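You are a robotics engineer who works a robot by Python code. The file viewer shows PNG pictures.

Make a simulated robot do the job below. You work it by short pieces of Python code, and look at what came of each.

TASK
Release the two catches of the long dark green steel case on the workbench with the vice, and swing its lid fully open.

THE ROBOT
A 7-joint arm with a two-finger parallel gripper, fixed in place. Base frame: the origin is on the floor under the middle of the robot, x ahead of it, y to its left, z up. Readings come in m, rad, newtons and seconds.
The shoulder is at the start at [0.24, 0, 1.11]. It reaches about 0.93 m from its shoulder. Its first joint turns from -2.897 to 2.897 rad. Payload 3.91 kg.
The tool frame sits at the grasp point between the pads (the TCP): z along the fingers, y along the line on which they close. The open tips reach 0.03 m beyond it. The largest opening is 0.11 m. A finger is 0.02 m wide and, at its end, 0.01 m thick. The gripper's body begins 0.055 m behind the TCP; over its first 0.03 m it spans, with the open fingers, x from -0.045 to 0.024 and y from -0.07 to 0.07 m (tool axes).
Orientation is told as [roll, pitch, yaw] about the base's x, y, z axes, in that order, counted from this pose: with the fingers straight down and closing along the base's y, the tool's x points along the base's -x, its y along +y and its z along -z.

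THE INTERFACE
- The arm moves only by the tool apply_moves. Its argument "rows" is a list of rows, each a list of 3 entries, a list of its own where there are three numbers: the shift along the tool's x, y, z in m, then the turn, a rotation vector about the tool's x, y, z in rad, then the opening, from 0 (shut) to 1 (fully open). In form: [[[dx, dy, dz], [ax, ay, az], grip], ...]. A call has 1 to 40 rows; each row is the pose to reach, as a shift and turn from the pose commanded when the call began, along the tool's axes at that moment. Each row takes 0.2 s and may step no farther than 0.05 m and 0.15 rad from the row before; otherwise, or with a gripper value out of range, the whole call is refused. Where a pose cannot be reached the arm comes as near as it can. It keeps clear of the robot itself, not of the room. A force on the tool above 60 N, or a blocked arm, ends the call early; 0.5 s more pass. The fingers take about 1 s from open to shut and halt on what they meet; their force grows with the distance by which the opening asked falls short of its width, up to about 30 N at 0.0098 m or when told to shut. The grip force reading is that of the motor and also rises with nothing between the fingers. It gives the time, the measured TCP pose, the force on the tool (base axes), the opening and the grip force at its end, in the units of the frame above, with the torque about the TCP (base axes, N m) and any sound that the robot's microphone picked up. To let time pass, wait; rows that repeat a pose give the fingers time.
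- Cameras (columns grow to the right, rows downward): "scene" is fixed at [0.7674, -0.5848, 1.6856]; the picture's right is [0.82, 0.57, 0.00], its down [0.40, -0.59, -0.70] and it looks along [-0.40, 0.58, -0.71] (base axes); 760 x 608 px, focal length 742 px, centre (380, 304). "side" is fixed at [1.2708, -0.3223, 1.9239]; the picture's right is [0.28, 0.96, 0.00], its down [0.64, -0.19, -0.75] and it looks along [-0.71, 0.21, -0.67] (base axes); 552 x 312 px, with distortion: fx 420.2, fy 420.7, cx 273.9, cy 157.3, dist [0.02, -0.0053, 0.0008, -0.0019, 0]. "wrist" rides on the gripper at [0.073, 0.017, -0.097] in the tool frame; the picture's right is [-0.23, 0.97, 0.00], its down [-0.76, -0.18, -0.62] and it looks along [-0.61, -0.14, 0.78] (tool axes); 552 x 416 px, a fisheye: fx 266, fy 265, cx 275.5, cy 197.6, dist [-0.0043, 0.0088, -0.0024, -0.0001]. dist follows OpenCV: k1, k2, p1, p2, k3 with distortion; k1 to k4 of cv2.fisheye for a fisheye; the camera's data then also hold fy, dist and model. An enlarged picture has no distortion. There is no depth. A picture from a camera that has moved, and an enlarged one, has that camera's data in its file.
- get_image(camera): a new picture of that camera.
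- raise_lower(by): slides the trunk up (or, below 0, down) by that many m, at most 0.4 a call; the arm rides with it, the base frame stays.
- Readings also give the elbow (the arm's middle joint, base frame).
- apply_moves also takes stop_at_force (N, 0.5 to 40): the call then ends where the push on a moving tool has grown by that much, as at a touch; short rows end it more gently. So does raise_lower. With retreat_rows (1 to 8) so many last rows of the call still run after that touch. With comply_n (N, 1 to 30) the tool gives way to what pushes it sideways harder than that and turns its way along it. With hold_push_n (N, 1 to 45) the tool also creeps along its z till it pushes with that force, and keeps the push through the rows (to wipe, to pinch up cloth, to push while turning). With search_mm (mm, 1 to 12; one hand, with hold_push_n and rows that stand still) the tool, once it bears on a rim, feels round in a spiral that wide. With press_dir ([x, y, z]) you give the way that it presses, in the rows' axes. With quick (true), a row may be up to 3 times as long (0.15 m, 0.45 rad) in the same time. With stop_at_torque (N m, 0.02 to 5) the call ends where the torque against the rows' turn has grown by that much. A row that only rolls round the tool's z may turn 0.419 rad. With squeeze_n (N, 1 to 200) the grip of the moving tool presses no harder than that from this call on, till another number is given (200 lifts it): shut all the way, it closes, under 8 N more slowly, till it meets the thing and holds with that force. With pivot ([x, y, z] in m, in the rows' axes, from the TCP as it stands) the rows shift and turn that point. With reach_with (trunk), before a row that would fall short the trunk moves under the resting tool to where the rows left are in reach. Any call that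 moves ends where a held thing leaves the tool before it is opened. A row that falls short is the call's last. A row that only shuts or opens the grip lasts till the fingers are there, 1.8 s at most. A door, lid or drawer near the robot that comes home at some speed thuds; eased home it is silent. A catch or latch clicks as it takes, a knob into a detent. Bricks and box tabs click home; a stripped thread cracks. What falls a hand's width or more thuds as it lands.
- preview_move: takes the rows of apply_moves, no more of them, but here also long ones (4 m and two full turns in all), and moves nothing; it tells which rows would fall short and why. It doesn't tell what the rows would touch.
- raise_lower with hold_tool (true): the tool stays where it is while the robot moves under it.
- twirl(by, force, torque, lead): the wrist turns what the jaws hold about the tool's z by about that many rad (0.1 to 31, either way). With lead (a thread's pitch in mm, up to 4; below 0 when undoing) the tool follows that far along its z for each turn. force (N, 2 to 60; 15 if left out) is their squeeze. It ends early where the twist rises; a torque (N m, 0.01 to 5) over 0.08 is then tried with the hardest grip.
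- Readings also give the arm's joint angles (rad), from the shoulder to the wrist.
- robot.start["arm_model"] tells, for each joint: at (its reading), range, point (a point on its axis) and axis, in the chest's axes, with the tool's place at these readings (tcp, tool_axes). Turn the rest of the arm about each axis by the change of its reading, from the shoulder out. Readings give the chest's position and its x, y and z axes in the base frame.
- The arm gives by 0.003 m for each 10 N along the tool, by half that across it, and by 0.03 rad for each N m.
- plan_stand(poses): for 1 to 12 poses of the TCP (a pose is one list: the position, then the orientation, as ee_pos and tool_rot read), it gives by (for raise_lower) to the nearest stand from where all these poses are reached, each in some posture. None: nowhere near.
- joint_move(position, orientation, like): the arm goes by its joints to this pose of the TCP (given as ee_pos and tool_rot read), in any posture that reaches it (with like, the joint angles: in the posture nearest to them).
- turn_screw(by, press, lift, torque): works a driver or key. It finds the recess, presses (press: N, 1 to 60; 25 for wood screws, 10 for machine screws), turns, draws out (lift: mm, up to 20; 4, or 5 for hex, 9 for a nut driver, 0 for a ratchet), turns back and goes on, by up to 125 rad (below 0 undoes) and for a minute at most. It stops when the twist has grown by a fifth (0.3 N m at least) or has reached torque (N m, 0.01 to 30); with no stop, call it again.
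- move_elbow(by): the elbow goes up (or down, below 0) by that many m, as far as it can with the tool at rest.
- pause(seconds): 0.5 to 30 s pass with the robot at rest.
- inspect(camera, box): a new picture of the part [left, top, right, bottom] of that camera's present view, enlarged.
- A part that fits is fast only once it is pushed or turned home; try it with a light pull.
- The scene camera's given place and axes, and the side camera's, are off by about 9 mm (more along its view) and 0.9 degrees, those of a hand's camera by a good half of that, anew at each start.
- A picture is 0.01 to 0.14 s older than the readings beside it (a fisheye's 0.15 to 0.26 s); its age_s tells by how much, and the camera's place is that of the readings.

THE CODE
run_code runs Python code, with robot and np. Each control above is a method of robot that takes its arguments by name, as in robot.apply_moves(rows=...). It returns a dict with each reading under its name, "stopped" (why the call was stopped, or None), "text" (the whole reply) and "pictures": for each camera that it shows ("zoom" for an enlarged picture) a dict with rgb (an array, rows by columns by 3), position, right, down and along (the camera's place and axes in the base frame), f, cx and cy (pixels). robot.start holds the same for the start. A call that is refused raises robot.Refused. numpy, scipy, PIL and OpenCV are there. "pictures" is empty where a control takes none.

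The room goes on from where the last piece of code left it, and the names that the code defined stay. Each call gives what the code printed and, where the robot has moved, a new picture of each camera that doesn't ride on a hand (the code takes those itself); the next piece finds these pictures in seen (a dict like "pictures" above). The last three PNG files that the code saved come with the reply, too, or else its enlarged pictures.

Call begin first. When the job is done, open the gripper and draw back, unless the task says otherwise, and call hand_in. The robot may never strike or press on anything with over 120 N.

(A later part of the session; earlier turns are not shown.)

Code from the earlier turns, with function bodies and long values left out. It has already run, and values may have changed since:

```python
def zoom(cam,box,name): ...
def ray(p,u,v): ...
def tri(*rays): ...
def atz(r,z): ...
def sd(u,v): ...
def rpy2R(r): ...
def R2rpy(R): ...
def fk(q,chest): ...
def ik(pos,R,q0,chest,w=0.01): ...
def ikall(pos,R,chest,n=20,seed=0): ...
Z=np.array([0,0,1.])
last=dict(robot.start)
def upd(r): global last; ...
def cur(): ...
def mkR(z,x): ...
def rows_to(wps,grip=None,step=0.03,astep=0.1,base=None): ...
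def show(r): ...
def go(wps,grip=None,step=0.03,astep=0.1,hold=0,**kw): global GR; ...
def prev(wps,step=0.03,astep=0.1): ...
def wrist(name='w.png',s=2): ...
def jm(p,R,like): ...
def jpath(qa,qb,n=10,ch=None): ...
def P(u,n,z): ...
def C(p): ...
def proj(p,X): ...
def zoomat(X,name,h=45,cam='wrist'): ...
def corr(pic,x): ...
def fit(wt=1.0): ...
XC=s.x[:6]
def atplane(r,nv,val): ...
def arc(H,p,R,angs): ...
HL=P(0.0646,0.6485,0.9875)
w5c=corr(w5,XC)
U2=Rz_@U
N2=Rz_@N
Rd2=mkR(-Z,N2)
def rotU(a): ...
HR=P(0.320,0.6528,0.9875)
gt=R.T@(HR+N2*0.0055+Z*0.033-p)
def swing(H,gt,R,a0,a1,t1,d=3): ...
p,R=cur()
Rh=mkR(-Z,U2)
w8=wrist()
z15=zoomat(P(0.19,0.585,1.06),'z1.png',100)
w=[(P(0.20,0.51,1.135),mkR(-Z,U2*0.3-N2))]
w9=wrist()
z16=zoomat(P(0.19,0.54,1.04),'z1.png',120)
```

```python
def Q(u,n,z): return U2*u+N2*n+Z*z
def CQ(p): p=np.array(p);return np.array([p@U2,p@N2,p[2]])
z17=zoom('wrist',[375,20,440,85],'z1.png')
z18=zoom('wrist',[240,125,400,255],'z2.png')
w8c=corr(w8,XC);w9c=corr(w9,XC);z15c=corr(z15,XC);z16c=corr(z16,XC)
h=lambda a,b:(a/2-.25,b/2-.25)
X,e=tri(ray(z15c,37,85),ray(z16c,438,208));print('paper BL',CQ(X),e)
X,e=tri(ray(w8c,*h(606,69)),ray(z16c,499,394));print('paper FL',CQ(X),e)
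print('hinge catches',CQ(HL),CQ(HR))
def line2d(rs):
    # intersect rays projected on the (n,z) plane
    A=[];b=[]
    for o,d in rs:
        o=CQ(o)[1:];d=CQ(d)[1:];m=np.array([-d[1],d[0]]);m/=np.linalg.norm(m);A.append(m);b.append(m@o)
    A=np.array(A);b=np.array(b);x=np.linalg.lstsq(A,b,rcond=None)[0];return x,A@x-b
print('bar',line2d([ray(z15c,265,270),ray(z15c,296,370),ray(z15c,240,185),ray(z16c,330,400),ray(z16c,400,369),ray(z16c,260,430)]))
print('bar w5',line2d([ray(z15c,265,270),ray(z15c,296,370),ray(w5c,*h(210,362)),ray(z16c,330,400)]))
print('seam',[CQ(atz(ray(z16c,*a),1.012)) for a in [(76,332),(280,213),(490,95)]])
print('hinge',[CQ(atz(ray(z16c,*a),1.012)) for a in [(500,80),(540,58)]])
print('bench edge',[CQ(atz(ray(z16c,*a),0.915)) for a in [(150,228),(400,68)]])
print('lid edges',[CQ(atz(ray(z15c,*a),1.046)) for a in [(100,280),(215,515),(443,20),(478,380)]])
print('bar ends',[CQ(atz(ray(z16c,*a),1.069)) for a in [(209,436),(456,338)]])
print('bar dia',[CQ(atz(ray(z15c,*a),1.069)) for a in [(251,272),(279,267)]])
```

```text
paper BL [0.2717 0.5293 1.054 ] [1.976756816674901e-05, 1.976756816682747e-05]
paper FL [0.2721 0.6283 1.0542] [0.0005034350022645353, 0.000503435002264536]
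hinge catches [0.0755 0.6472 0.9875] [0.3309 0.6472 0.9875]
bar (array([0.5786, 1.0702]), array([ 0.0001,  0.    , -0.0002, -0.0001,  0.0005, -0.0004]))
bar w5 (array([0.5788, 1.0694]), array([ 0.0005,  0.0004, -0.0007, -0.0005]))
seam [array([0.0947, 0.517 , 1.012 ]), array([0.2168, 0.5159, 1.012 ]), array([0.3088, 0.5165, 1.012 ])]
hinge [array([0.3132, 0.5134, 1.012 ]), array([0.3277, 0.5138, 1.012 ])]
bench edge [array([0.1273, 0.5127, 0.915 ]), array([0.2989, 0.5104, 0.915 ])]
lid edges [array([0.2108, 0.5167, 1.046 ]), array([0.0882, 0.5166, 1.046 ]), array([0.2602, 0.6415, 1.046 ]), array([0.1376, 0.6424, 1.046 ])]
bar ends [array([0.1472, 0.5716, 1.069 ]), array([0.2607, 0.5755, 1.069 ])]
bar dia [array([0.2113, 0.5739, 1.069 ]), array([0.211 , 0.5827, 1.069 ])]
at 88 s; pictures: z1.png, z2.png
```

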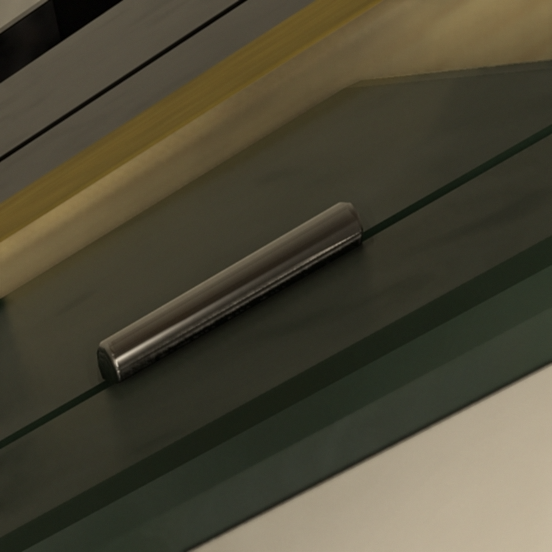

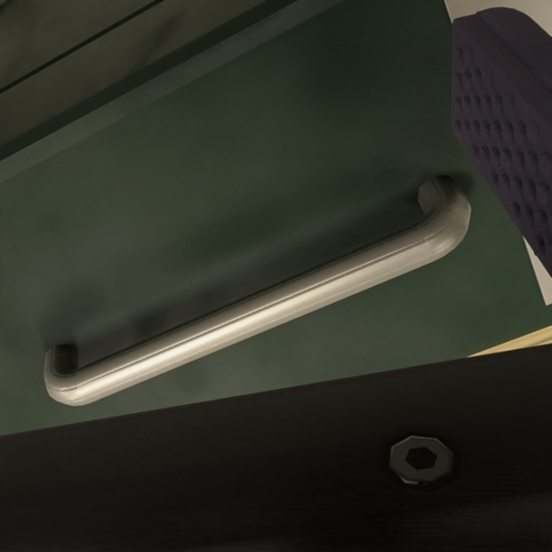

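```python
HN,HZ=0.514,1.012
def barpos(u,th):
    return Q(u,HN,HZ)+rotU(-np.radians(th))@(N2*(0.5787-HN)+Z*(1.070-HZ))
def lidpose(u,th,phi,psi,xs=1,d=0.008):
    # psi>0: wrist leans to +U ; phi>0: wrist leans to the robot
    z=-(Z*np.cos(np.radians(psi))+U2*np.sin(np.radians(psi)))
    R=rotU(-np.radians(phi))@mkR(z,U2*xs)
    s=abs(np.sin(np.radians(psi)));c=np.cos(np.radians(psi))
    nrm=rotU(-np.radians(phi))@Z
    tipc=barpos(u,th)-nrm*(d-0.01*s)
    return tipc-R[:,2]*0.03,R
chest=np.array(last['chest position'])
for psi,u in [(0,0.24),(15,0.235),(30,0.235),(45,0.235),(-30,0.17),(-45,0.17)]:
  for th,phi in [(90,15),(110,35)]:
    for xs in (1,-1):
        p,R=lidpose(u,th,phi,psi,xs)
        t=robot.plan_stand(poses=[list(map(float,p))+R2rpy(R).tolist()])['text']
        print(psi,th,phi,xs,t)
```

```text
0 90 15 1 by: 0.0
0 90 15 -1 by: 0.0
0 110 35 1 by: -0.1
0 110 35 -1 by: -0.1
15 90 15 1 by: 0.0
15 90 15 -1 by: 0.0
15 110 35 1 by: -0.1
15 110 35 -1 by: -0.1
30 90 15 1 by: 0.0
30 90 15 -1 by: 0.0
30 110 35 1 by: -0.1
30 110 35 -1 by: -0.1
45 90 15 1 by: 0.0
45 90 15 -1 by: 0.0
45 110 35 1 by: 0.0
45 110 35 -1 by: 0.0
-30 90 15 1 by: 0.0
-30 90 15 -1 by: 0.0
-30 110 35 1 by: None
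-30 110 35 -1 by: None
-45 90 15 1 by: 0.0
-45 90 15 -1 by: 0.0
-45 110 35 1 by: -0.3
-45 110 35 -1 by: -0.3
at 88 s; pictures: scene, side
```

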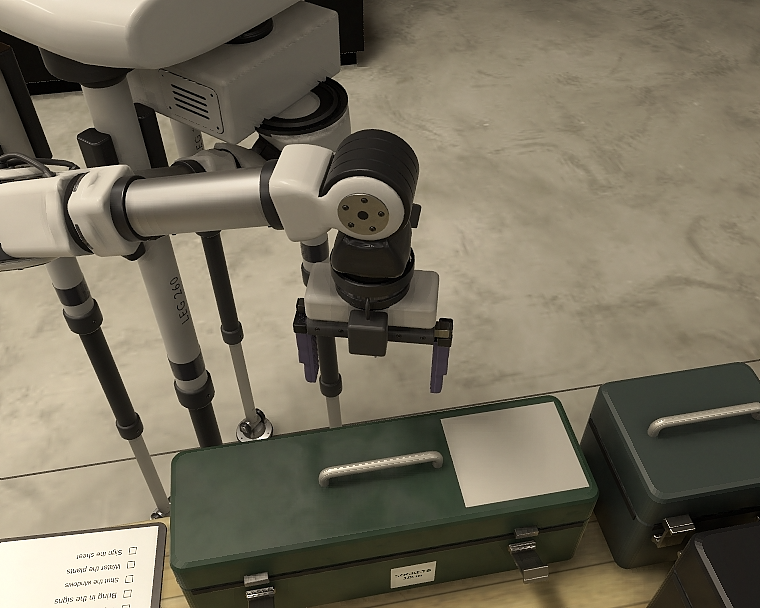

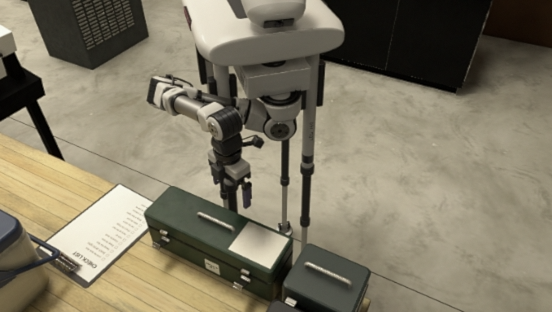

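```python
def boxdist(X,lo,hi): return np.linalg.norm(np.maximum(np.maximum(lo-X,X-hi),0))
def clear(q,ch,th):
    _,_,pts=fk(q,ch);m=9;mb=9
    segs=[(pts[1],pts[3]),(pts[3],pts[4]),(pts[4],pts[5])]
    for a,b in segs:
        for s in np.linspace(0,1,10):
            X=a+(b-a)*s;Hh=Q(0,HN,HZ)
            Xl=CQ(Hh+rotU(np.radians(th))@(X-Hh))
            m=min(m,boxdist(Xl,np.array([0,0.5165,1.012]),np.array([0.405,0.65,1.054])))
            mb=min(mb,boxdist(CQ(X),np.array([-1,0.5,0]),np.array([0.7,1.2,0.92])),boxdist(CQ(X),np.array([0,0.5165,0.9]),np.array([0.405,0.65,1.012])))
    return round(m,3),round(mb,3),CQ(pts[3])
for dz in (-0.06,-0.1):
  for psi in (0,15):
    ch=chest+Z*dz;q=np.array([1.7,1.9,-1.2,1.9,-1.1,1.8,-0.5])
    print(dz,psi)
    for th,phi in [(0,10),(30,12),(60,18),(90,28),(100,32),(110,37),(120,45)]:
        p,R=lidpose(0.235,th,phi,psi)
        q,e1,e2=ik(p,R,q,ch);print(th,q,round(e1,4),round(e2,3),clear(q,ch,th))
```

```text
-0.06 0
0 [ 1.7418  1.9445 -1.117   2.0066 -1.194   1.723  -0.3977] 0.0 0.0 (np.float64(0.193), np.float64(0.231), array([-0.0786,  0.3862,  1.1981]))
30 [ 1.798   1.9719 -1.0035  2.0858 -1.1299  1.7462 -0.3352] 0.0 0.0 (np.float64(0.213), np.float64(0.255), array([-0.0868,  0.3672,  1.2103]))
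60 [ 1.878   1.9672 -0.8719  2.2583 -1.1214  1.7244 -0.2248] 0.0 0.0 (np.float64(0.193), np.float64(0.272), array([-0.1025,  0.3432,  1.2122]))
90 [ 1.9499  1.9383 -0.7499  2.4961 -1.1872  1.6736 -0.071 ] 0.0 0.0 (np.float64(0.16), np.float64(0.284), array([-0.1186,  0.3217,  1.2057]))
100 [ 1.9523  1.9286 -0.7264  2.5656 -1.2212  1.669  -0.0132] 0.0031 0.015 (np.float64(0.15), np.float64(0.284), array([-0.1204,  0.321 ,  1.2031]))
110 [ 1.8634  1.9021 -0.7372  2.5656 -1.2494  1.7539  0.0471] 0.02 0.096 (np.float64(0.125), np.float64(0.261), array([-0.1091,  0.3484,  1.1941]))
120 [ 1.6817  1.8265 -0.7577  2.5656 -1.3272  1.9425  0.1555] 0.0417 0.203 (np.float64(0.072), np.float64(0.207), array([-0.0794,  0.4027,  1.1682]))
-0.06 15
0 [ 1.6255  2.0869 -1.2285  1.9689 -1.217   1.84   -0.3419] 0.0 0.0 (np.float64(0.218), np.float64(0.251), array([-0.0342,  0.3999,  1.2402]))
30 [ 1.6865  2.1193 -1.1086  2.0481 -1.1489  1.8681 -0.277 ] 0.0 0.0 (np.float64(0.227), np.float64(0.269), array([-0.0425,  0.3805,  1.2534]))
60 [ 1.7634  2.1282 -0.9707  2.2168 -1.1264  1.8531 -0.1423] 0.0 0.0 (np.float64(0.196), np.float64(0.284), array([-0.0562,  0.3591,  1.2596]))
90 [ 1.8181  2.1299 -0.853   2.4447 -1.167   1.8068  0.0584] 0.0 0.0 (np.float64(0.173), np.float64(0.294), array([-0.0658,  0.3432,  1.2629]))
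100 [ 1.8269  2.1391 -0.829   2.5262 -1.1957  1.7845  0.1399] 0.0 0.0 (np.float64(0.167), np.float64(0.297), array([-0.0656,  0.3394,  1.2661]))
110 [ 1.7955  2.1642 -0.8414  2.5656 -1.2197  1.7852  0.2271] 0.0087 0.041 (np.float64(0.157), np.float64(0.297), array([-0.0555,  0.3442,  1.2731]))
120 [ 1.6454  2.1642 -0.9212  2.5656 -1.2682  1.8862  0.3762] 0.0283 0.135 (np.float64(0.135), np.float64(0.279), array([-0.0265,  0.3783,  1.2713]))
-0.1 0
0 [ 1.7303  1.9958 -1.0627  1.9251 -1.1393  1.7775 -0.4274] 0.0 0.0 (np.float64(0.18), np.float64(0.216), array([-0.0697,  0.3832,  1.1764]))
30 [ 1.7866  2.0231 -0.9496  1.9955 -1.0771  1.802  -0.3671] 0.0 0.0 (np.float64(0.198), np.float64(0.239), array([-0.0774,  0.3643,  1.1881]))
60 [ 1.8689  2.0149 -0.8117  2.1632 -1.0656  1.7801 -0.2607] 0.0 0.0 (np.float64(0.188), np.float64(0.257), array([-0.0939,  0.3404,  1.1889]))
90 [ 1.9445  1.9778 -0.677   2.3997 -1.1213  1.7274 -0.1167] 0.0 0.0 (np.float64(0.153), np.float64(0.27), array([-0.1122,  0.3187,  1.1801]))
100 [ 1.966   1.9655 -0.6407  2.4869 -1.1556  1.7044 -0.0617] 0.0 0.0 (np.float64(0.146), np.float64(0.274), array([-0.1173,  0.3123,  1.1769]))
110 [ 1.969   1.9557 -0.6148  2.5656 -1.2013  1.6956  0.    ] 0.0033 0.016 (np.float64(0.138), np.float64(0.274), array([-0.1193,  0.3113,  1.1742]))
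120 [ 1.8786  1.9585 -0.6304  2.5656 -1.247   1.7739  0.0683] 0.0257 0.123 (np.float64(0.12), np.float64(0.255), array([-0.1048,  0.3372,  1.1748]))
-0.1 15
0 [ 1.6243  2.1359 -1.1773  1.8896 -1.1699  1.8926 -0.3884] 0.0 0.0 (np.float64(0.203), np.float64(0.235), array([-0.0266,  0.3926,  1.2165]))
30 [ 1.685   2.1642 -1.0554  1.9603 -1.106   1.9256 -0.3249] 0.0 0.0 (np.float64(0.212), np.float64(0.252), array([-0.0347,  0.3737,  1.228 ]))
60 [ 1.7642  2.1642 -0.9088  2.1252 -1.083   1.9155 -0.1929] 0.0 0.0 (np.float64(0.195), np.float64(0.266), array([-0.0499,  0.353 ,  1.2316]))
90 [ 1.8285  2.1531 -0.7759  2.3536 -1.1155  1.8694 -0.0048] 0.0 0.0 (np.float64(0.161), np.float64(0.277), array([-0.0633,  0.336 ,  1.2313]))
100 [ 1.8429  2.155  -0.7437  2.4365 -1.1397  1.8472  0.069 ] 0.0 0.0 (np.float64(0.154), np.float64(0.28), array([-0.0654,  0.3315,  1.2325]))
110 [ 1.8527  2.1642 -0.7177  2.5276 -1.1795  1.8224  0.158 ] 0.0 0.0 (np.float64(0.149), np.float64(0.284), array([-0.0652,  0.3274,  1.2356]))
120 [ 1.7478  2.1642 -0.7548  2.5656 -1.2347  1.8948  0.2945] 0.0139 0.066 (np.float64(0.124), np.float64(0.268), array([-0.0471,  0.3523,  1.2349]))
at 88 s; pictures: none, as the robot has not moved
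```

```python
UG=0.236
p,R=lidpose(UG,0,10,4)
w=[(Q(0.22,0.55,1.135),mkR(-Z,U2-N2*0.6)),(p+Z*0.035,R)]
prev(w)
go(w,grip=0.3,hold=3,squeeze_n=20)
r=upd(robot.raise_lower(by=-0.11,hold_tool=True));show(r)
def phi_of(th): return np.interp(th,[0,30,60,90,100,110,120],[10,12,16,24,29,36,45])
path=[lidpose(UG,th,phi_of(th),4) for th in range(0,121,5)]
print(len(rows_to(path,0,0.05,0.15)))
prev(path,0.05,0.15)
```

```text
every row is in reach
stop None | pos [ 0.5743 -0.2415  1.1295] rpy [ 0.177 -0.072 -2.375] F [0.4, -0.5, -0.2] T [0.04, 0.0, -0.01] w 0.0331 gf 0.1 
   q [1.707, 1.958, -1.175, 2.032, -1.234, 1.731, -0.358] elbow [0.2304, -0.3299, 1.259] chest [0.1389, 0.0004, 1.11]
   > mean force: [0.3, -0.17, -0.13]
   > joints allow a turn about the tool's z of: [0.0, -2.618]
stop None | pos [ 0.574  -0.2416  1.1297] rpy [ 0.177 -0.07  -2.373] F [0.1, 0.3, 0.1] T [0.01, 0.01, 0.04] w 0.0331 gf 0.0 
   q [1.703, 1.957, -1.161, 2.021, -1.232, 1.747, -0.361] elbow [0.2271, -0.3299, 1.2514] chest [0.1386, 0.0003, 1.1038]
   > out of reach, approached as far as the arm can: row 1
25
would fall short: row 20, 21, 22, 23, 24, 25 (row 20: joint 4 at its end (1 is at the shoulder); short by 0.006 m and 0.035 rad; the last pose is in reach with the trunk moved by -0.15 m; with reach_with the robot looks for a place from which the rows are in reach)
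at 92 s; pictures: scene, side
```

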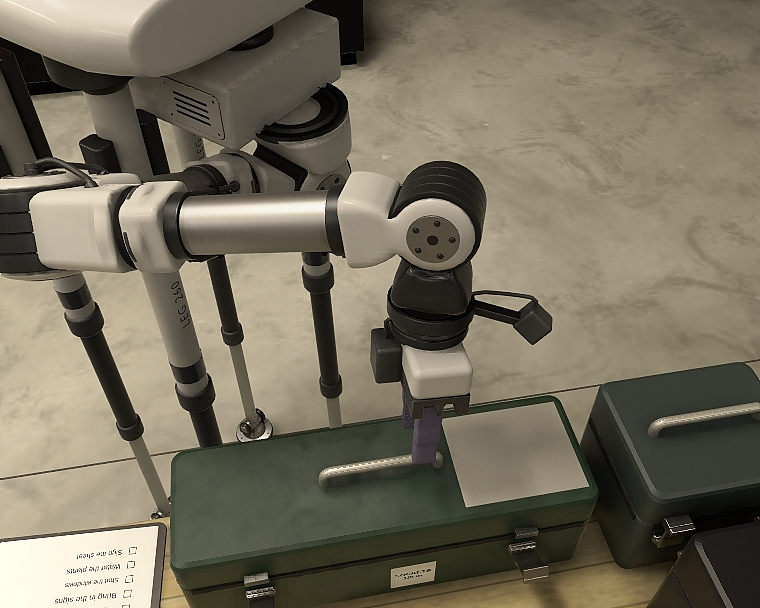

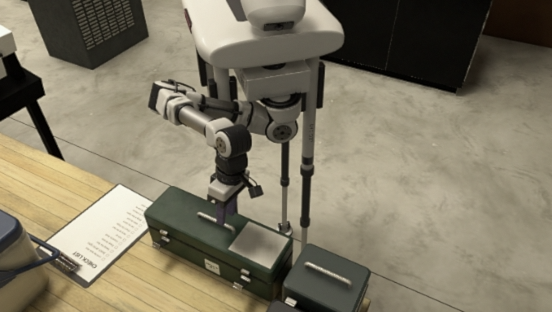

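```python
r=upd(robot.move_elbow(by=-0.04));show(r)
r=upd(robot.raise_lower(by=-0.04,hold_tool=True));show(r)
```

```text
stop None | pos [ 0.5742 -0.2417  1.1294] rpy [ 0.176 -0.067 -2.373] F [1.2, -0.4, -0.2] T [-0.01, 0.01, -0.01] w 0.0331 gf 0.0 
   q [1.653, 1.855, -1.105, 2.019, -1.292, 1.855, -0.328] elbow [0.2412, -0.3439, 1.2186] chest [0.1404, -0.0004, 1.1031]
stop None | pos [ 0.5739 -0.2416  1.1295] rpy [ 0.175 -0.07  -2.374] F [0.1, 1.2, 1.0] T [-0.01, -0.02, -0.01] w 0.0331 gf 0.1 
   q [1.637, 1.904, -1.049, 1.946, -1.243, 1.906, -0.351] elbow [0.2482, -0.3366, 1.1993] chest [0.1394, -0.0001, 1.0649]
at 94 s; pictures: scene, side
```

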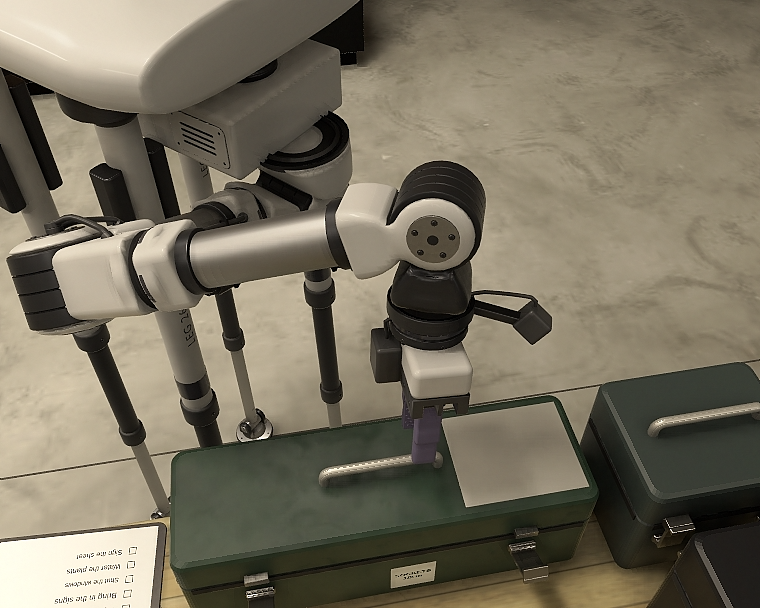

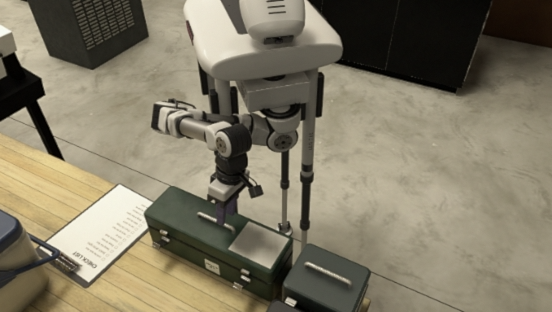

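```python
p,R=lidpose(UG,0,10,2)
print(CQ(p),CQ(last['ee_pos']))
go([(p-R[:,2]*0.018,R)],step=0.01,hold=2)
print(CQ(last['ee_pos']))
za_=zoomat(barpos(UG,0),'z1.png',70)
r=go([(p,R)],step=0.003,stop_at_force=4,hold=2)
print(CQ(last['ee_pos']))
zb_=zoomat(barpos(UG,0),'z2.png',70)
```

```text
[0.237  0.5747 1.092 ] [0.2381 0.5753 1.1295]
stop None | pos [ 0.5728 -0.2381  1.1081] rpy [ 0.178 -0.035 -2.369] F [-0.3, 0.1, -0.3] T [-0.01, -0.01, -0.02] w 0.0331 gf 0.1 
   q [1.689, 1.915, -1.082, 1.995, -1.225, 1.813, -0.358] elbow [0.2307, -0.3345, 1.1969] chest [0.1397, 0.0002, 1.0603]
   > mean force: [0.37, 0.36, -0.58]
   > joints allow a turn about the tool's z of: [0.175, -2.618]
[0.2398 0.572  1.1081]
stop None | pos [ 0.5706 -0.2421  1.0936] rpy [ 0.168 -0.033 -2.369] F [0.7, -0.2, 0.4] T [-0.03, -0.04, -0.03] w 0.0331 gf 0.0 
   q [1.696, 1.89, -1.107, 2.016, -1.244, 1.796, -0.358] elbow [0.228, -0.3402, 1.1872] chest [0.1399, 0.0002, 1.0602]
   > mean force: [0.19, -0.14, 0.04]
   > joints allow a turn about the tool's z of: [0.524, -2.618]
[0.2354 0.5733 1.0936]
at 97 s; pictures: scene, side, z1.png, z2.png
```

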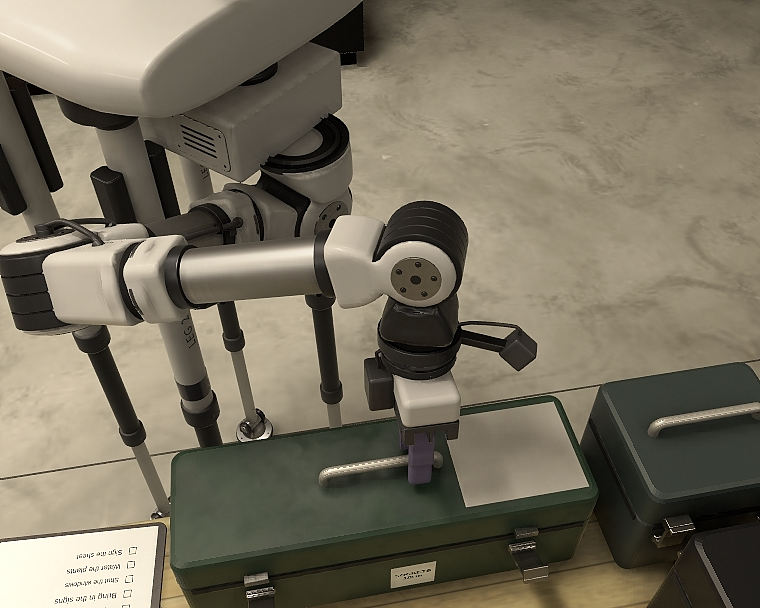

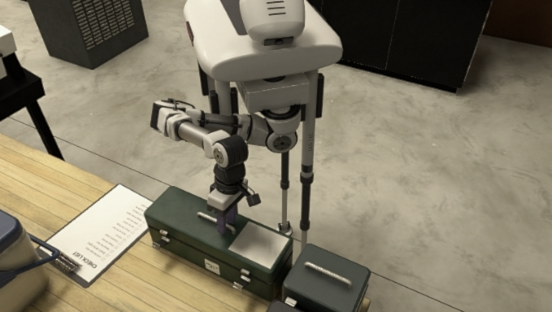

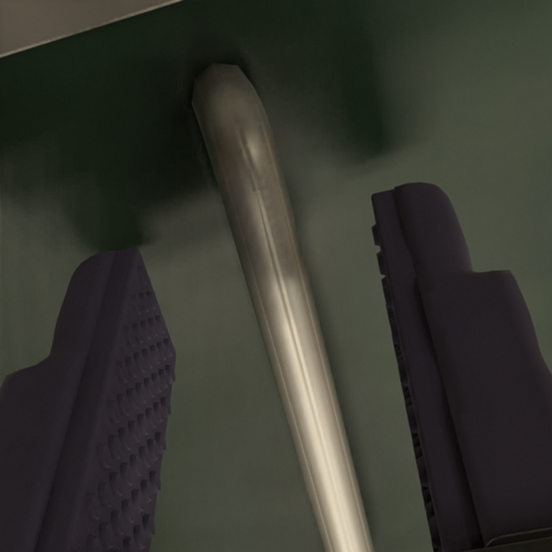

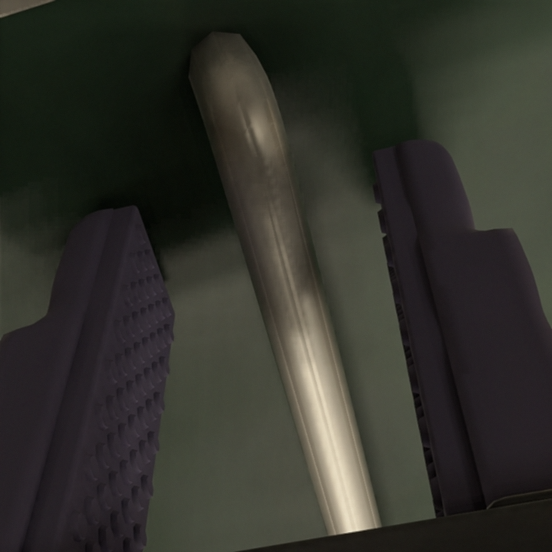

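```python
r=upd(robot.raise_lower(by=-0.03,hold_tool=True,stop_at_force=4));show(r)
r=upd(robot.raise_lower(by=-0.025,hold_tool=True,stop_at_force=4));show(r)
print(CQ(last['ee_pos']))
for ps in (0,2,6):
    path=[lidpose(UG,th,phi_of(th),ps) for th in range(0,121,5)]
    prev(path,0.05,0.15)
```

```text
stop None | pos [ 0.5705 -0.2423  1.0934] rpy [ 0.168 -0.033 -2.369] F [-0.2, -0.3, -0.2] T [0.0, 0.01, 0.0] w 0.0331 gf 0.1 
   q [1.691, 1.936, -1.068, 1.957, -1.199, 1.829, -0.382] elbow [0.2321, -0.3315, 1.1726] chest [0.1395, 0.0001, 1.0308]
stop None | pos [ 0.5707 -0.2424  1.0939] rpy [ 0.168 -0.031 -2.369] F [-0.3, 0.4, 0.2] T [0.01, -0.01, -0.02] w 0.0331 gf 0.1 
   q [1.684, 1.957, -1.045, 1.922, -1.178, 1.852, -0.393] elbow [0.2314, -0.3295, 1.1658] chest [0.139, -0.0005, 1.0145]
   > out of reach, approached as far as the arm can: row 1
[0.2353 0.5736 1.0939]
would fall short: row 23, 24, 25 (row 23: joint 4 at its end (1 is at the shoulder); short by 0.005 m and 0.035 rad; the last pose is in reach with the trunk moved by -0.1 m; with reach_with the robot looks for a place from which the rows are in reach)
would fall short: row 24, 25 (row 24: joint 4 at its end (1 is at the shoulder); short by 0.012 m and 0.087 rad; the last pose is in reach with the trunk moved by -0.1 m; with reach_with the robot looks for a place from which the rows are in reach)
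would fall short: row 24, 25 (row 24: joint 4 at its end (1 is at the shoulder); short by 0.01 m and 0.07 rad; the last pose is in reach with the trunk moved by -0.1 m; with reach_with the robot looks for a place from which the rows are in reach)
at 101 s; pictures: scene, side
```

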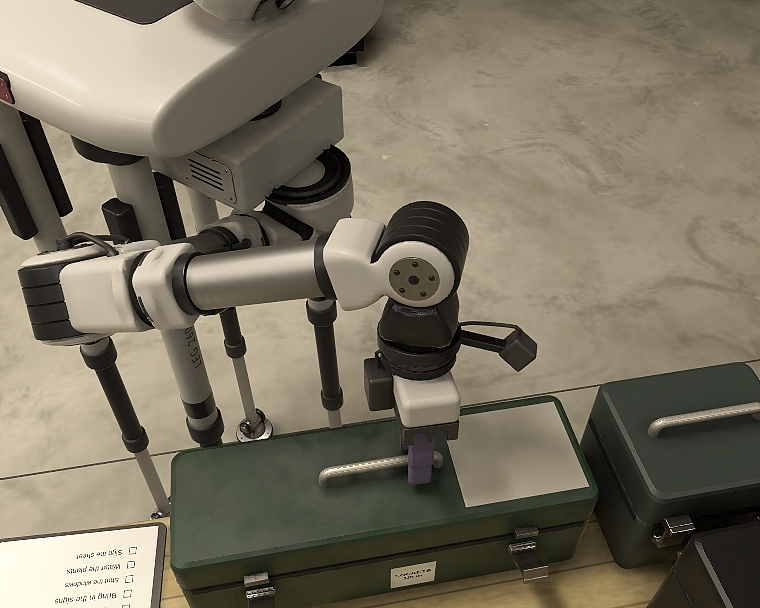

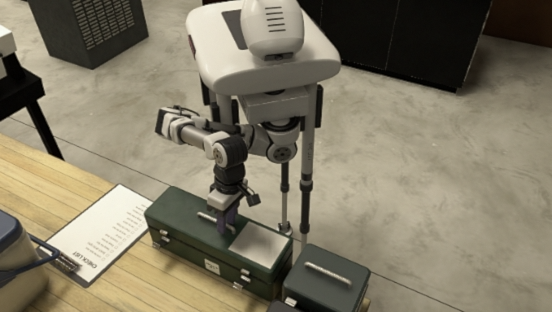

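```python
r=upd(robot.move_elbow(by=-0.015));show(r)
p,R=lidpose(UG,0,10,2)
go([(p,R)],hold=2)
print(CQ(last['ee_pos']),CQ(p))
r=go([cur()],grip=0.0,hold=7,squeeze_n=18)
p,R=cur();print(CQ(p),'bar in tool',R.T@(barpos(UG,0)-p))
zb_=zoomat(barpos(UG,0),'z2.png',70)
zs=zoom('side',[195,195,255,245],'z1.png')
```

```text
stop None | pos [ 0.5703 -0.2422  1.0938] rpy [ 0.168 -0.031 -2.369] F [0.5, 0.5, 0.4] T [-0.01, 0.0, 0.03] w 0.0331 gf 0.1 
   q [1.656, 1.916, -1.019, 1.92, -1.206, 1.899, -0.375] elbow [0.239, -0.3326, 1.1569] chest [0.1399, 0.0005, 1.0134]
stop None | pos [ 0.5736 -0.2419  1.0911] rpy [ 0.179 -0.035 -2.371] F [0.6, -0.5, -0.2] T [0.0, 0.02, 0.0] w 0.0331 gf 0.0 
   q [1.667, 1.934, -1.037, 1.927, -1.204, 1.871, -0.379] elbow [0.2382, -0.3315, 1.1592] chest [0.1401, 0.0002, 1.0138]
   > mean force: [-0.48, -0.28, -0.2]
   > joints allow a turn about the tool's z of: [0.175, -2.618]
[0.2377 0.5753 1.0911] [0.237  0.5747 1.092 ]
stop None | pos [ 0.574  -0.2422  1.0913] rpy [ 0.179 -0.034 -2.371] F [0.2, -0.3, -0.2] T [0.0, -0.01, 0.02] w 0.0097 gf 17.5 
   q [1.665, 1.932, -1.037, 1.925, -1.206, 1.871, -0.38] elbow [0.2397, -0.3314, 1.1586] chest [0.1401, 0.0003, 1.0138]
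   > mean force: [0.27, -0.19, 0.04]
   > joints allow a turn about the tool's z of: [0.175, -2.618]
[0.2378 0.5758 1.0913] bar in tool [-0.001  -0.001   0.0215]
at 106 s; pictures: scene, side, z2.png, z1.png
```

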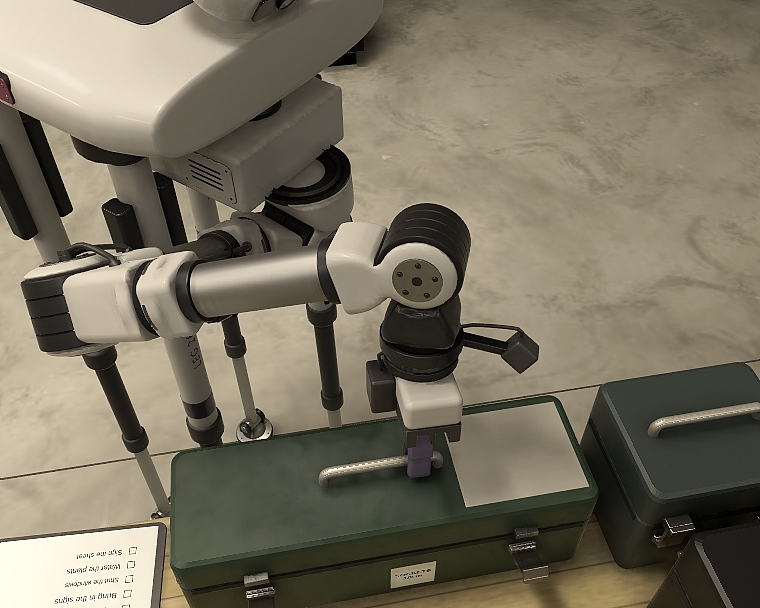

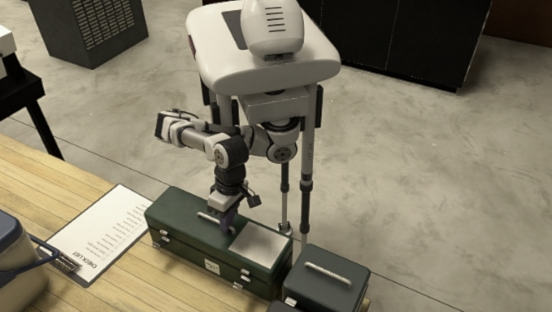

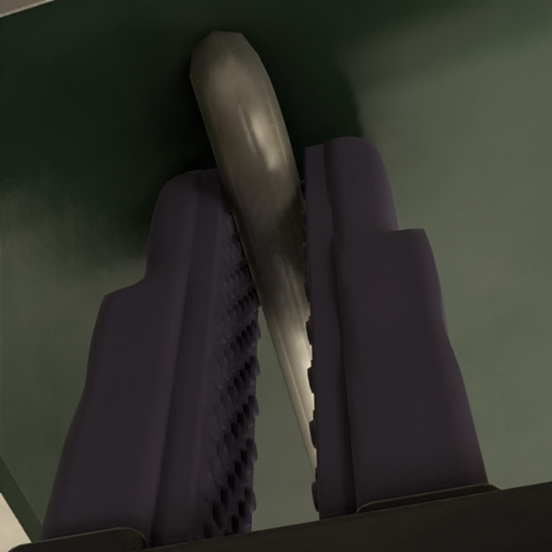

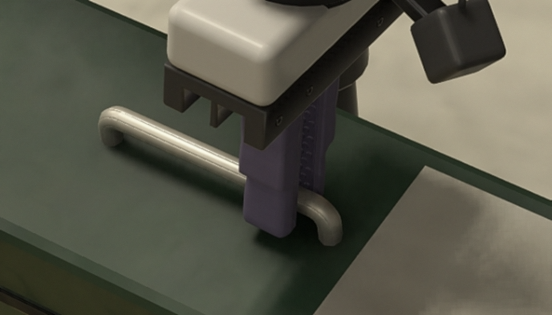

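```python
def lid_to(a,b,d=2,f=15,psi=2):
    n=int(np.ceil(abs(b-a)/d))
    path=[lidpose(UG,th,phi_of(th),psi) for th in np.linspace(a,b,n+1)[1:]]
    r=go(path,stop_at_force=f,hold=3)
    r2=upd(robot.pause(seconds=0.6))
    F=np.array(r2['force']);p,R=cur();bp=CQ(p+R@np.array([0,0,0.022]))
    ang=np.arctan2(bp[2]-HZ,bp[1]-HN);th=np.degrees(ang-np.arctan2(1.070-HZ,0.5787-HN))
    Fq=CQ(F);print('theta',round(th,1),'rad',np.hypot(bp[2]-HZ,bp[1]-HN),'F u,n,z',Fq,'radial',Fq[1]*np.cos(ang)+Fq[2]*np.sin(ang),'tang',-Fq[1]*np.sin(ang)+Fq[2]*np.cos(ang),'w',r2['gripper_width'])
    return r,th
r,th=lid_to(0,20)
zb_=zoomat(barpos(UG,th),'z2.png',70)
zs=zoom('side',[135,165,315,300],'z1.png')
```

```text
stop None | pos [ 0.5558 -0.2254  1.1106] rpy [ 0.203 -0.037 -2.368] F [2.7, -2.9, 0.1] T [-0.15, -0.09, 0.03] w 0.0097 gf 17.2 
   q [1.682, 1.946, -0.958, 1.962, -1.168, 1.909, -0.337] elbow [0.2332, -0.3283, 1.1636] chest [0.1403, 0.0002, 1.0132]
   > mean force: [3.9, -2.79, 0.82]
   > joints allow a turn about the tool's z of: [0.0, -2.618]
theta 19.9 rad 0.08749417611828814 F u,n,z [0.7319 4.5211 0.7   ] radial 2.757903719634967 tang -3.6503020338984546 w 0.0097
at 109 s; pictures: scene, side, z2.png, z1.png
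```

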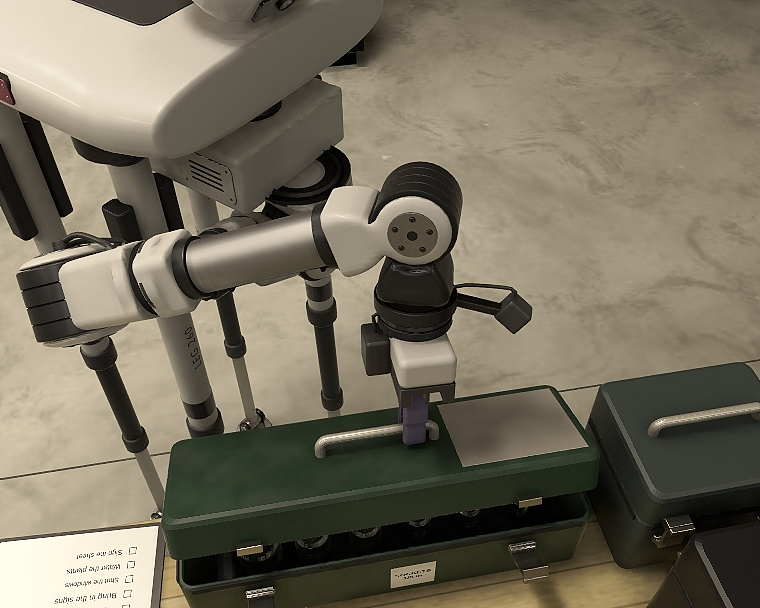

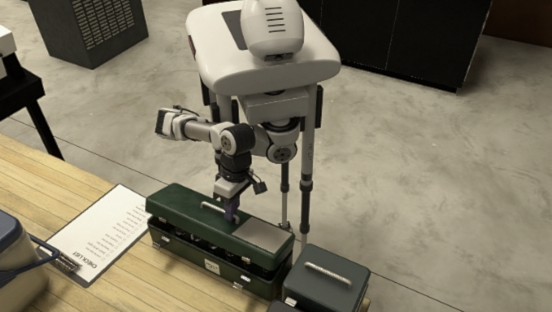

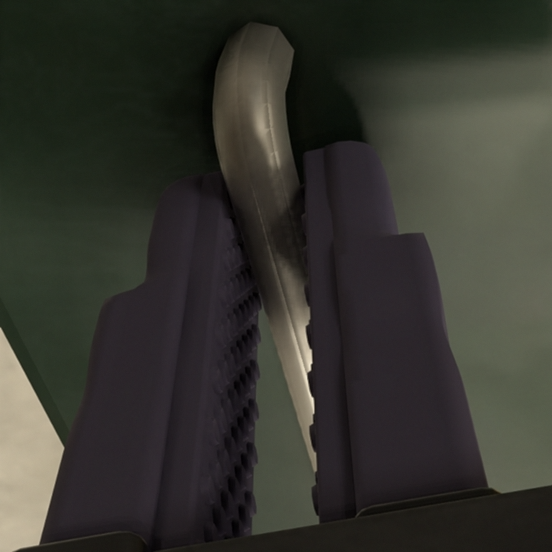

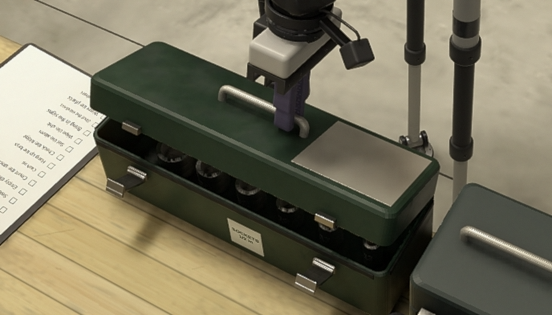

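```python
r,th=lid_to(20,50,f=12)
zb_=zoomat(barpos(UG,th),'z2.png',70)
zs=zoom('side',[135,165,315,300],'z1.png')
```

```text
stop None | pos [ 0.5247 -0.1933  1.1199] rpy [ 0.259 -0.034 -2.363] F [0.4, -0.9, 4.5] T [-0.13, -0.08, -0.01] w 0.0097 gf 17.2 
   q [1.744, 1.96, -0.846, 2.087, -1.108, 1.908, -0.244] elbow [0.209, -0.3247, 1.1719] chest [0.14, 0.0003, 1.0133]
   > mean force: [1.25, -0.69, 4.6]
   > joints allow a turn about the tool's z of: [0.0, -2.793]
theta 49.4 rad 0.08666917552487745 F u,n,z [-0.6305  1.064   4.    ] radial 3.9743632898886503 tang -1.1561238834027905 w 0.0097
at 114 s; pictures: scene, side, z2.png, z1.png
```

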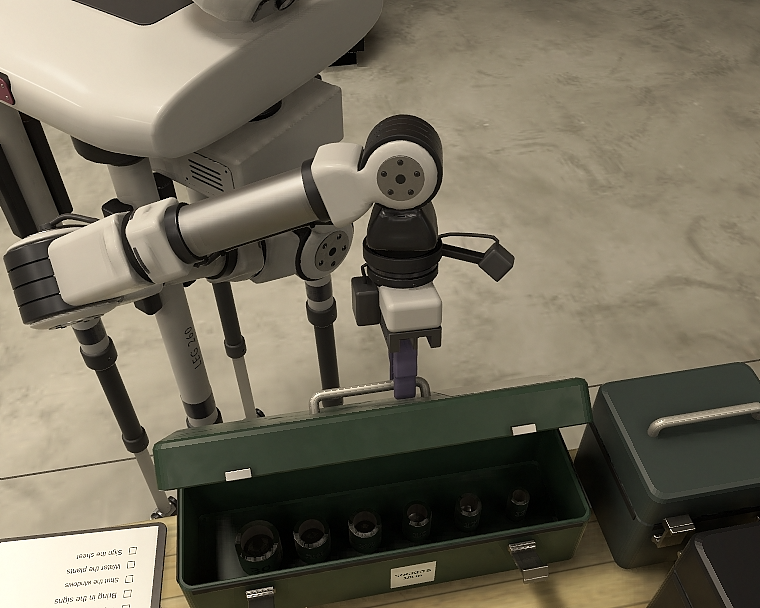

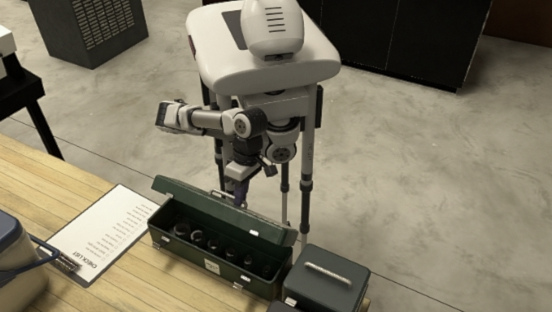

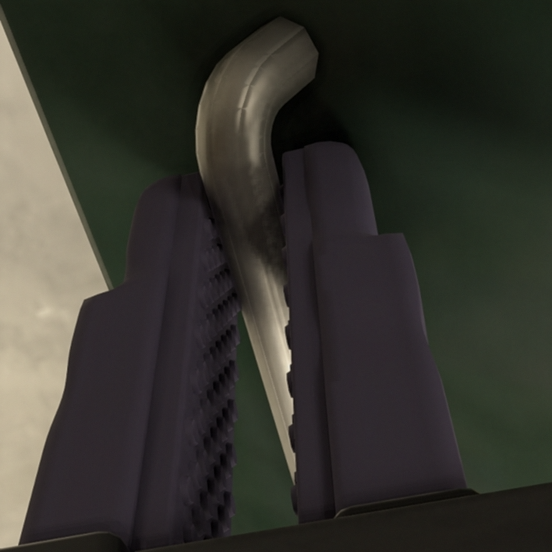

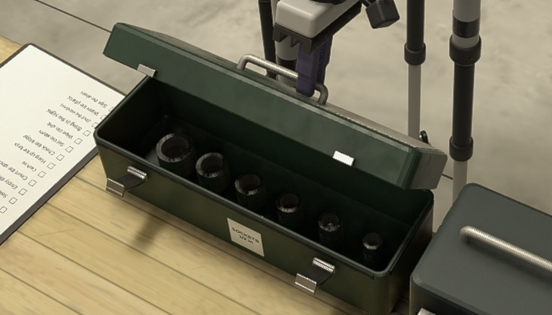

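```python
DR=0.001
def lid_to(a,b,d=2,f=15,psi=2):
    n=int(np.ceil(abs(b-a)/d));path=[]
    for th in np.linspace(a,b,n+1)[1:]:
        p,R=lidpose(UG,th,phi_of(th),psi)
        rv=barpos(UG,th)-Q(UG,HN,HZ);rv/=np.linalg.norm(rv)
        path.append((p+rv*DR,R))
    r=go(path,stop_at_force=f,hold=3)
    r2=upd(robot.pause(seconds=0.6))
    F=np.array(r2['force']);p,R=cur();bp=CQ(p+R@np.array([0,0,0.022]))
    ang=np.arctan2(bp[2]-HZ,bp[1]-HN);th=np.degrees(ang-np.arctan2(1.070-HZ,0.5787-HN))
    Fq=CQ(F);print('theta',round(th,1),'rad',np.hypot(bp[2]-HZ,bp[1]-HN),'F u,n,z',Fq,'radial',Fq[1]*np.cos(ang)+Fq[2]*np.sin(ang),'tang',-Fq[1]*np.sin(ang)+Fq[2]*np.cos(ang),'w',r2['gripper_width'])
    return r,th
r,th=lid_to(50,80,f=10)
zb_=zoomat(barpos(UG,th),'z2.png',70)
zs=zoom('side',[135,150,315,290],'z1.png')
ww=wrist()
```

```text
stop None | pos [ 0.49   -0.1583  1.1073] rpy [ 0.369 -0.033 -2.37 ] F [4.1, 0.2, -2.3] T [-0.14, -0.01, 0.16] w 0.0097 gf 17.3 
   q [1.787, 1.927, -0.726, 2.283, -1.101, 1.897, -0.103] elbow [0.1931, -0.3252, 1.163] chest [0.1399, 0.001, 1.0124]
   > mean force: [3.03, -0.17, -3.36]
   > joints allow a turn about the tool's z of: [0.0, -2.967]
theta 81.3 rad 0.08936808004732112 F u,n,z [ 3.4038  1.8197 -3.3   ] radial -3.7577788859321846 tang 0.28339767714116015 w 0.0097
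at 118 s; pictures: scene, side, z2.png, z1.png, w.png
```

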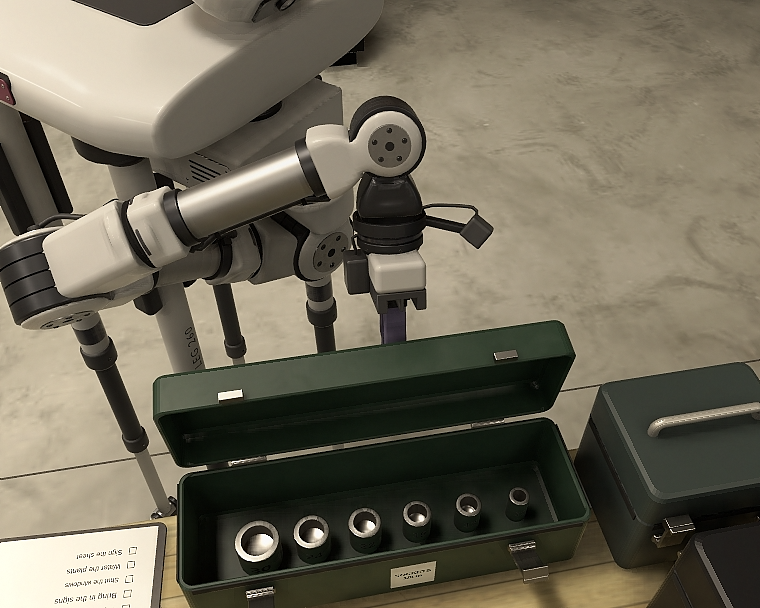

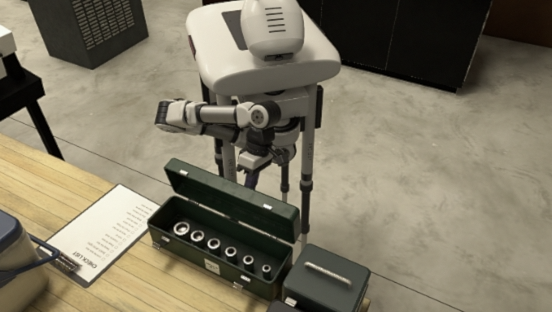

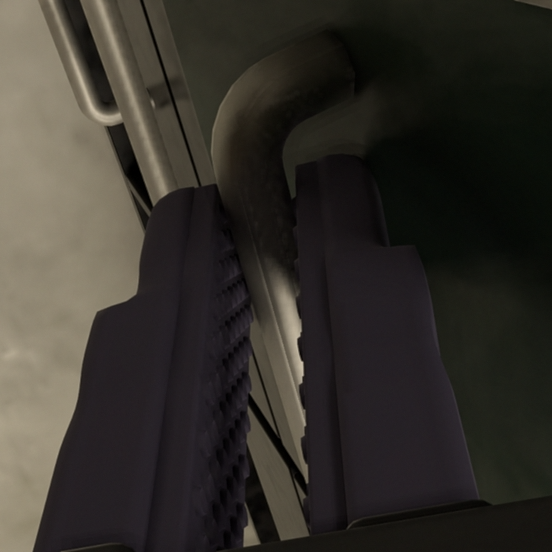

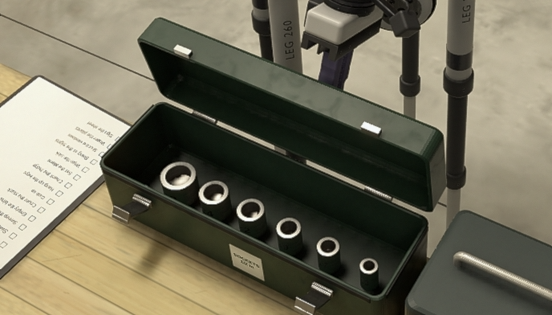

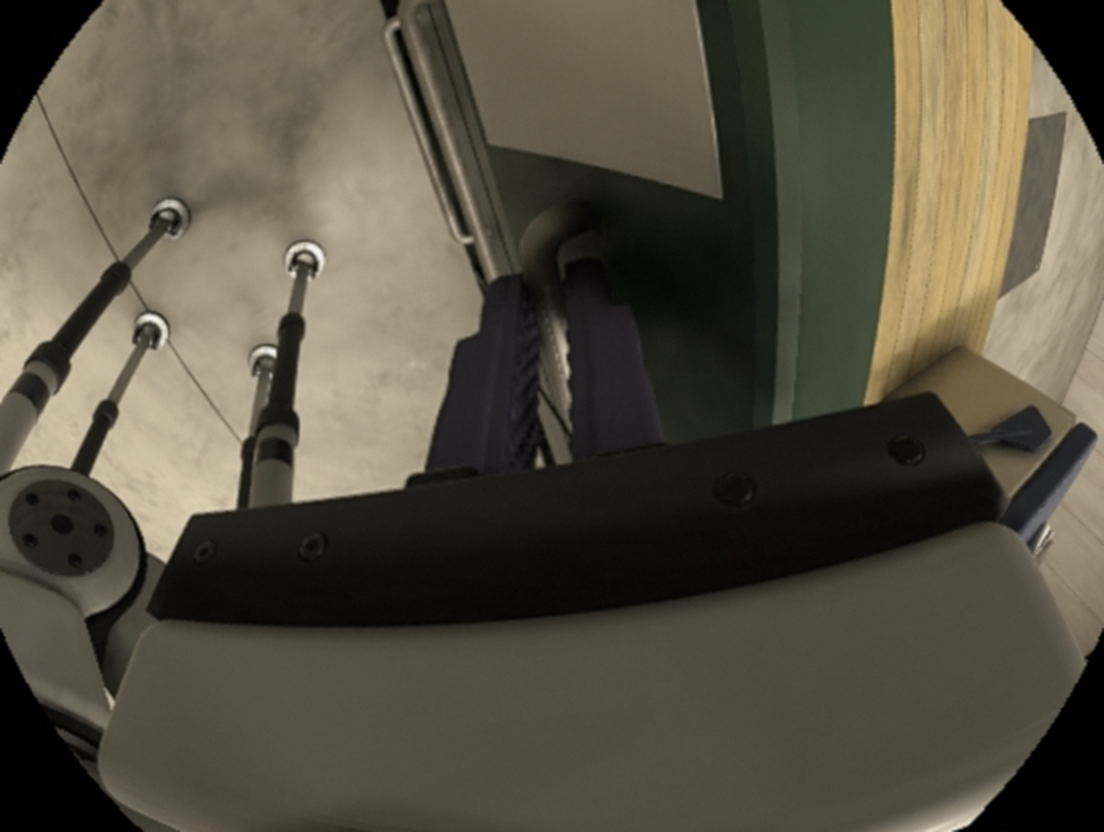

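```python
DR=0.0003
path=[lidpose(UG,t,phi_of(t),2) for t in range(82,121,2)]
prev(path,0.05,0.15)
r,th=lid_to(81.3,98,d=1.5,f=7)
zb_=zoomat(barpos(UG,th),'z2.png',70)
zs=zoom('side',[135,140,315,280],'z1.png')
```

```text
would fall short: row 16, 17, 18, 19, 20 (row 16: joint 4 at its end (1 is at the shoulder); short by 0.005 m and 0.035 rad; the last pose is in reach with the trunk moved by -0.1 m; with reach_with the robot looks for a place from which the rows are in reach)
stop None | pos [ 0.4748 -0.1425  1.09  ] rpy [ 0.487 -0.035 -2.378] F [-1.2, 2.8, 2.2] T [-0.25, 0.12, 0.24] w 0.0097 gf 16.9 
   q [1.824, 1.918, -0.675, 2.433, -1.148, 1.855, -0.01] elbow [0.1782, -0.3283, 1.163] chest [0.1403, 0.0003, 1.0165]
   > mean force: [-1.39, 2.29, 1.95]
   > joints allow a turn about the tool's z of: [0.0, -2.967]
theta 97.7 rad 0.09015547016318916 F u,n,z [ 1.5454 -1.8468  2.3   ] radial 2.8974084953572685 tang -0.5529697107168816 w 0.0097
at 122 s; pictures: scene, side, z2.png, z1.png
```

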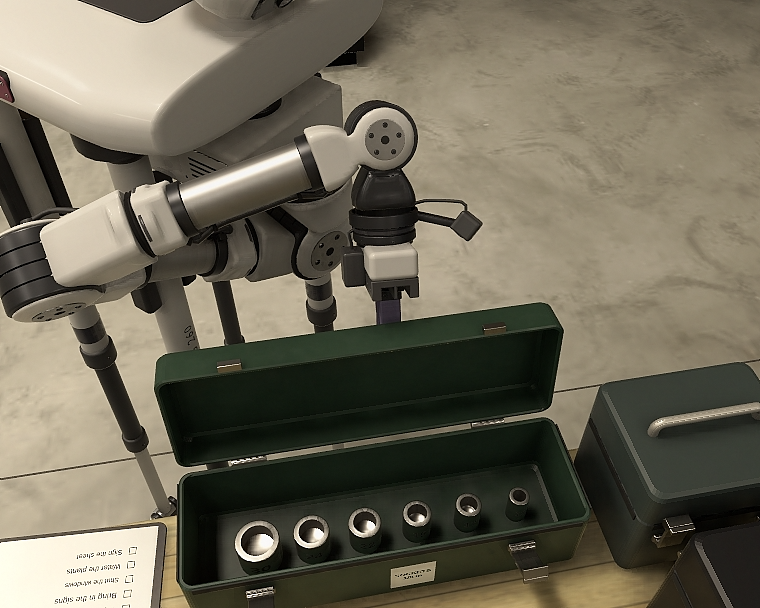

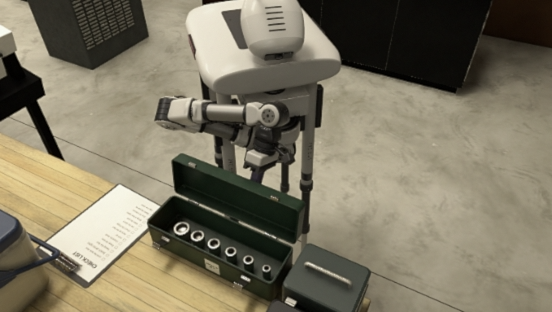

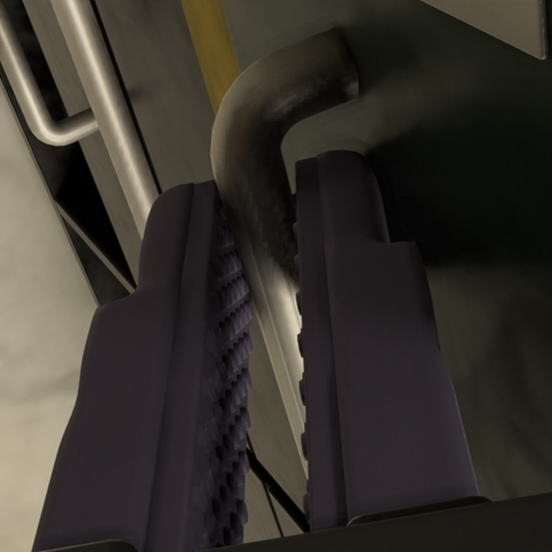

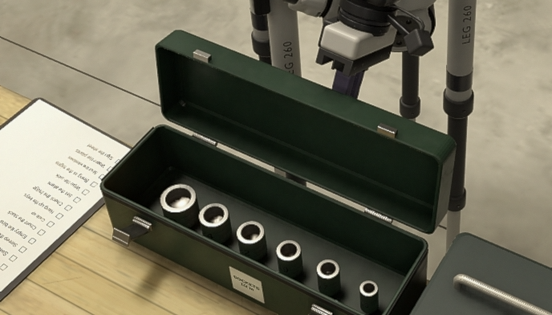

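```python
DR=0.003
r,th=lid_to(97.7,109,d=1.0,f=6)
zb_=zoomat(barpos(UG,th),'z2.png',70)
zs=zoom('side',[135,140,315,280],'z1.png')
```

```text
stop stopped in row 11: the force on the tool changed by as much as was asked; the commanded pose now lies on the row's line, as far along as the tool got | pos [ 0.4687 -0.1375  1.08  ] rpy [ 0.586 -0.035 -2.377] F [-1.4, 1.8, 0.4] T [-0.09, 0.03, 0.17] w 0.0097 gf 16.6 
   q [1.784, 1.871, -0.637, 2.527, -1.216, 1.897, 0.065] elbow [0.1888, -0.3307, 1.1492] chest [0.1403, 0.0002, 1.0163]
   > joints allow a turn about the tool's z of: [0.0, -2.967]
   > stopped in row 11: the force on the tool changed by as much as was asked; the commanded pose now lies on the row's line, as far along as the tool got
theta 104.4 rad 0.0895990519616757 F u,n,z [ 1.2641 -1.5625  2.5   ] radial 2.6870323240451803 tang -1.2129009811795703 w 0.0097
at 125 s; pictures: scene, side, z2.png, z1.png
```

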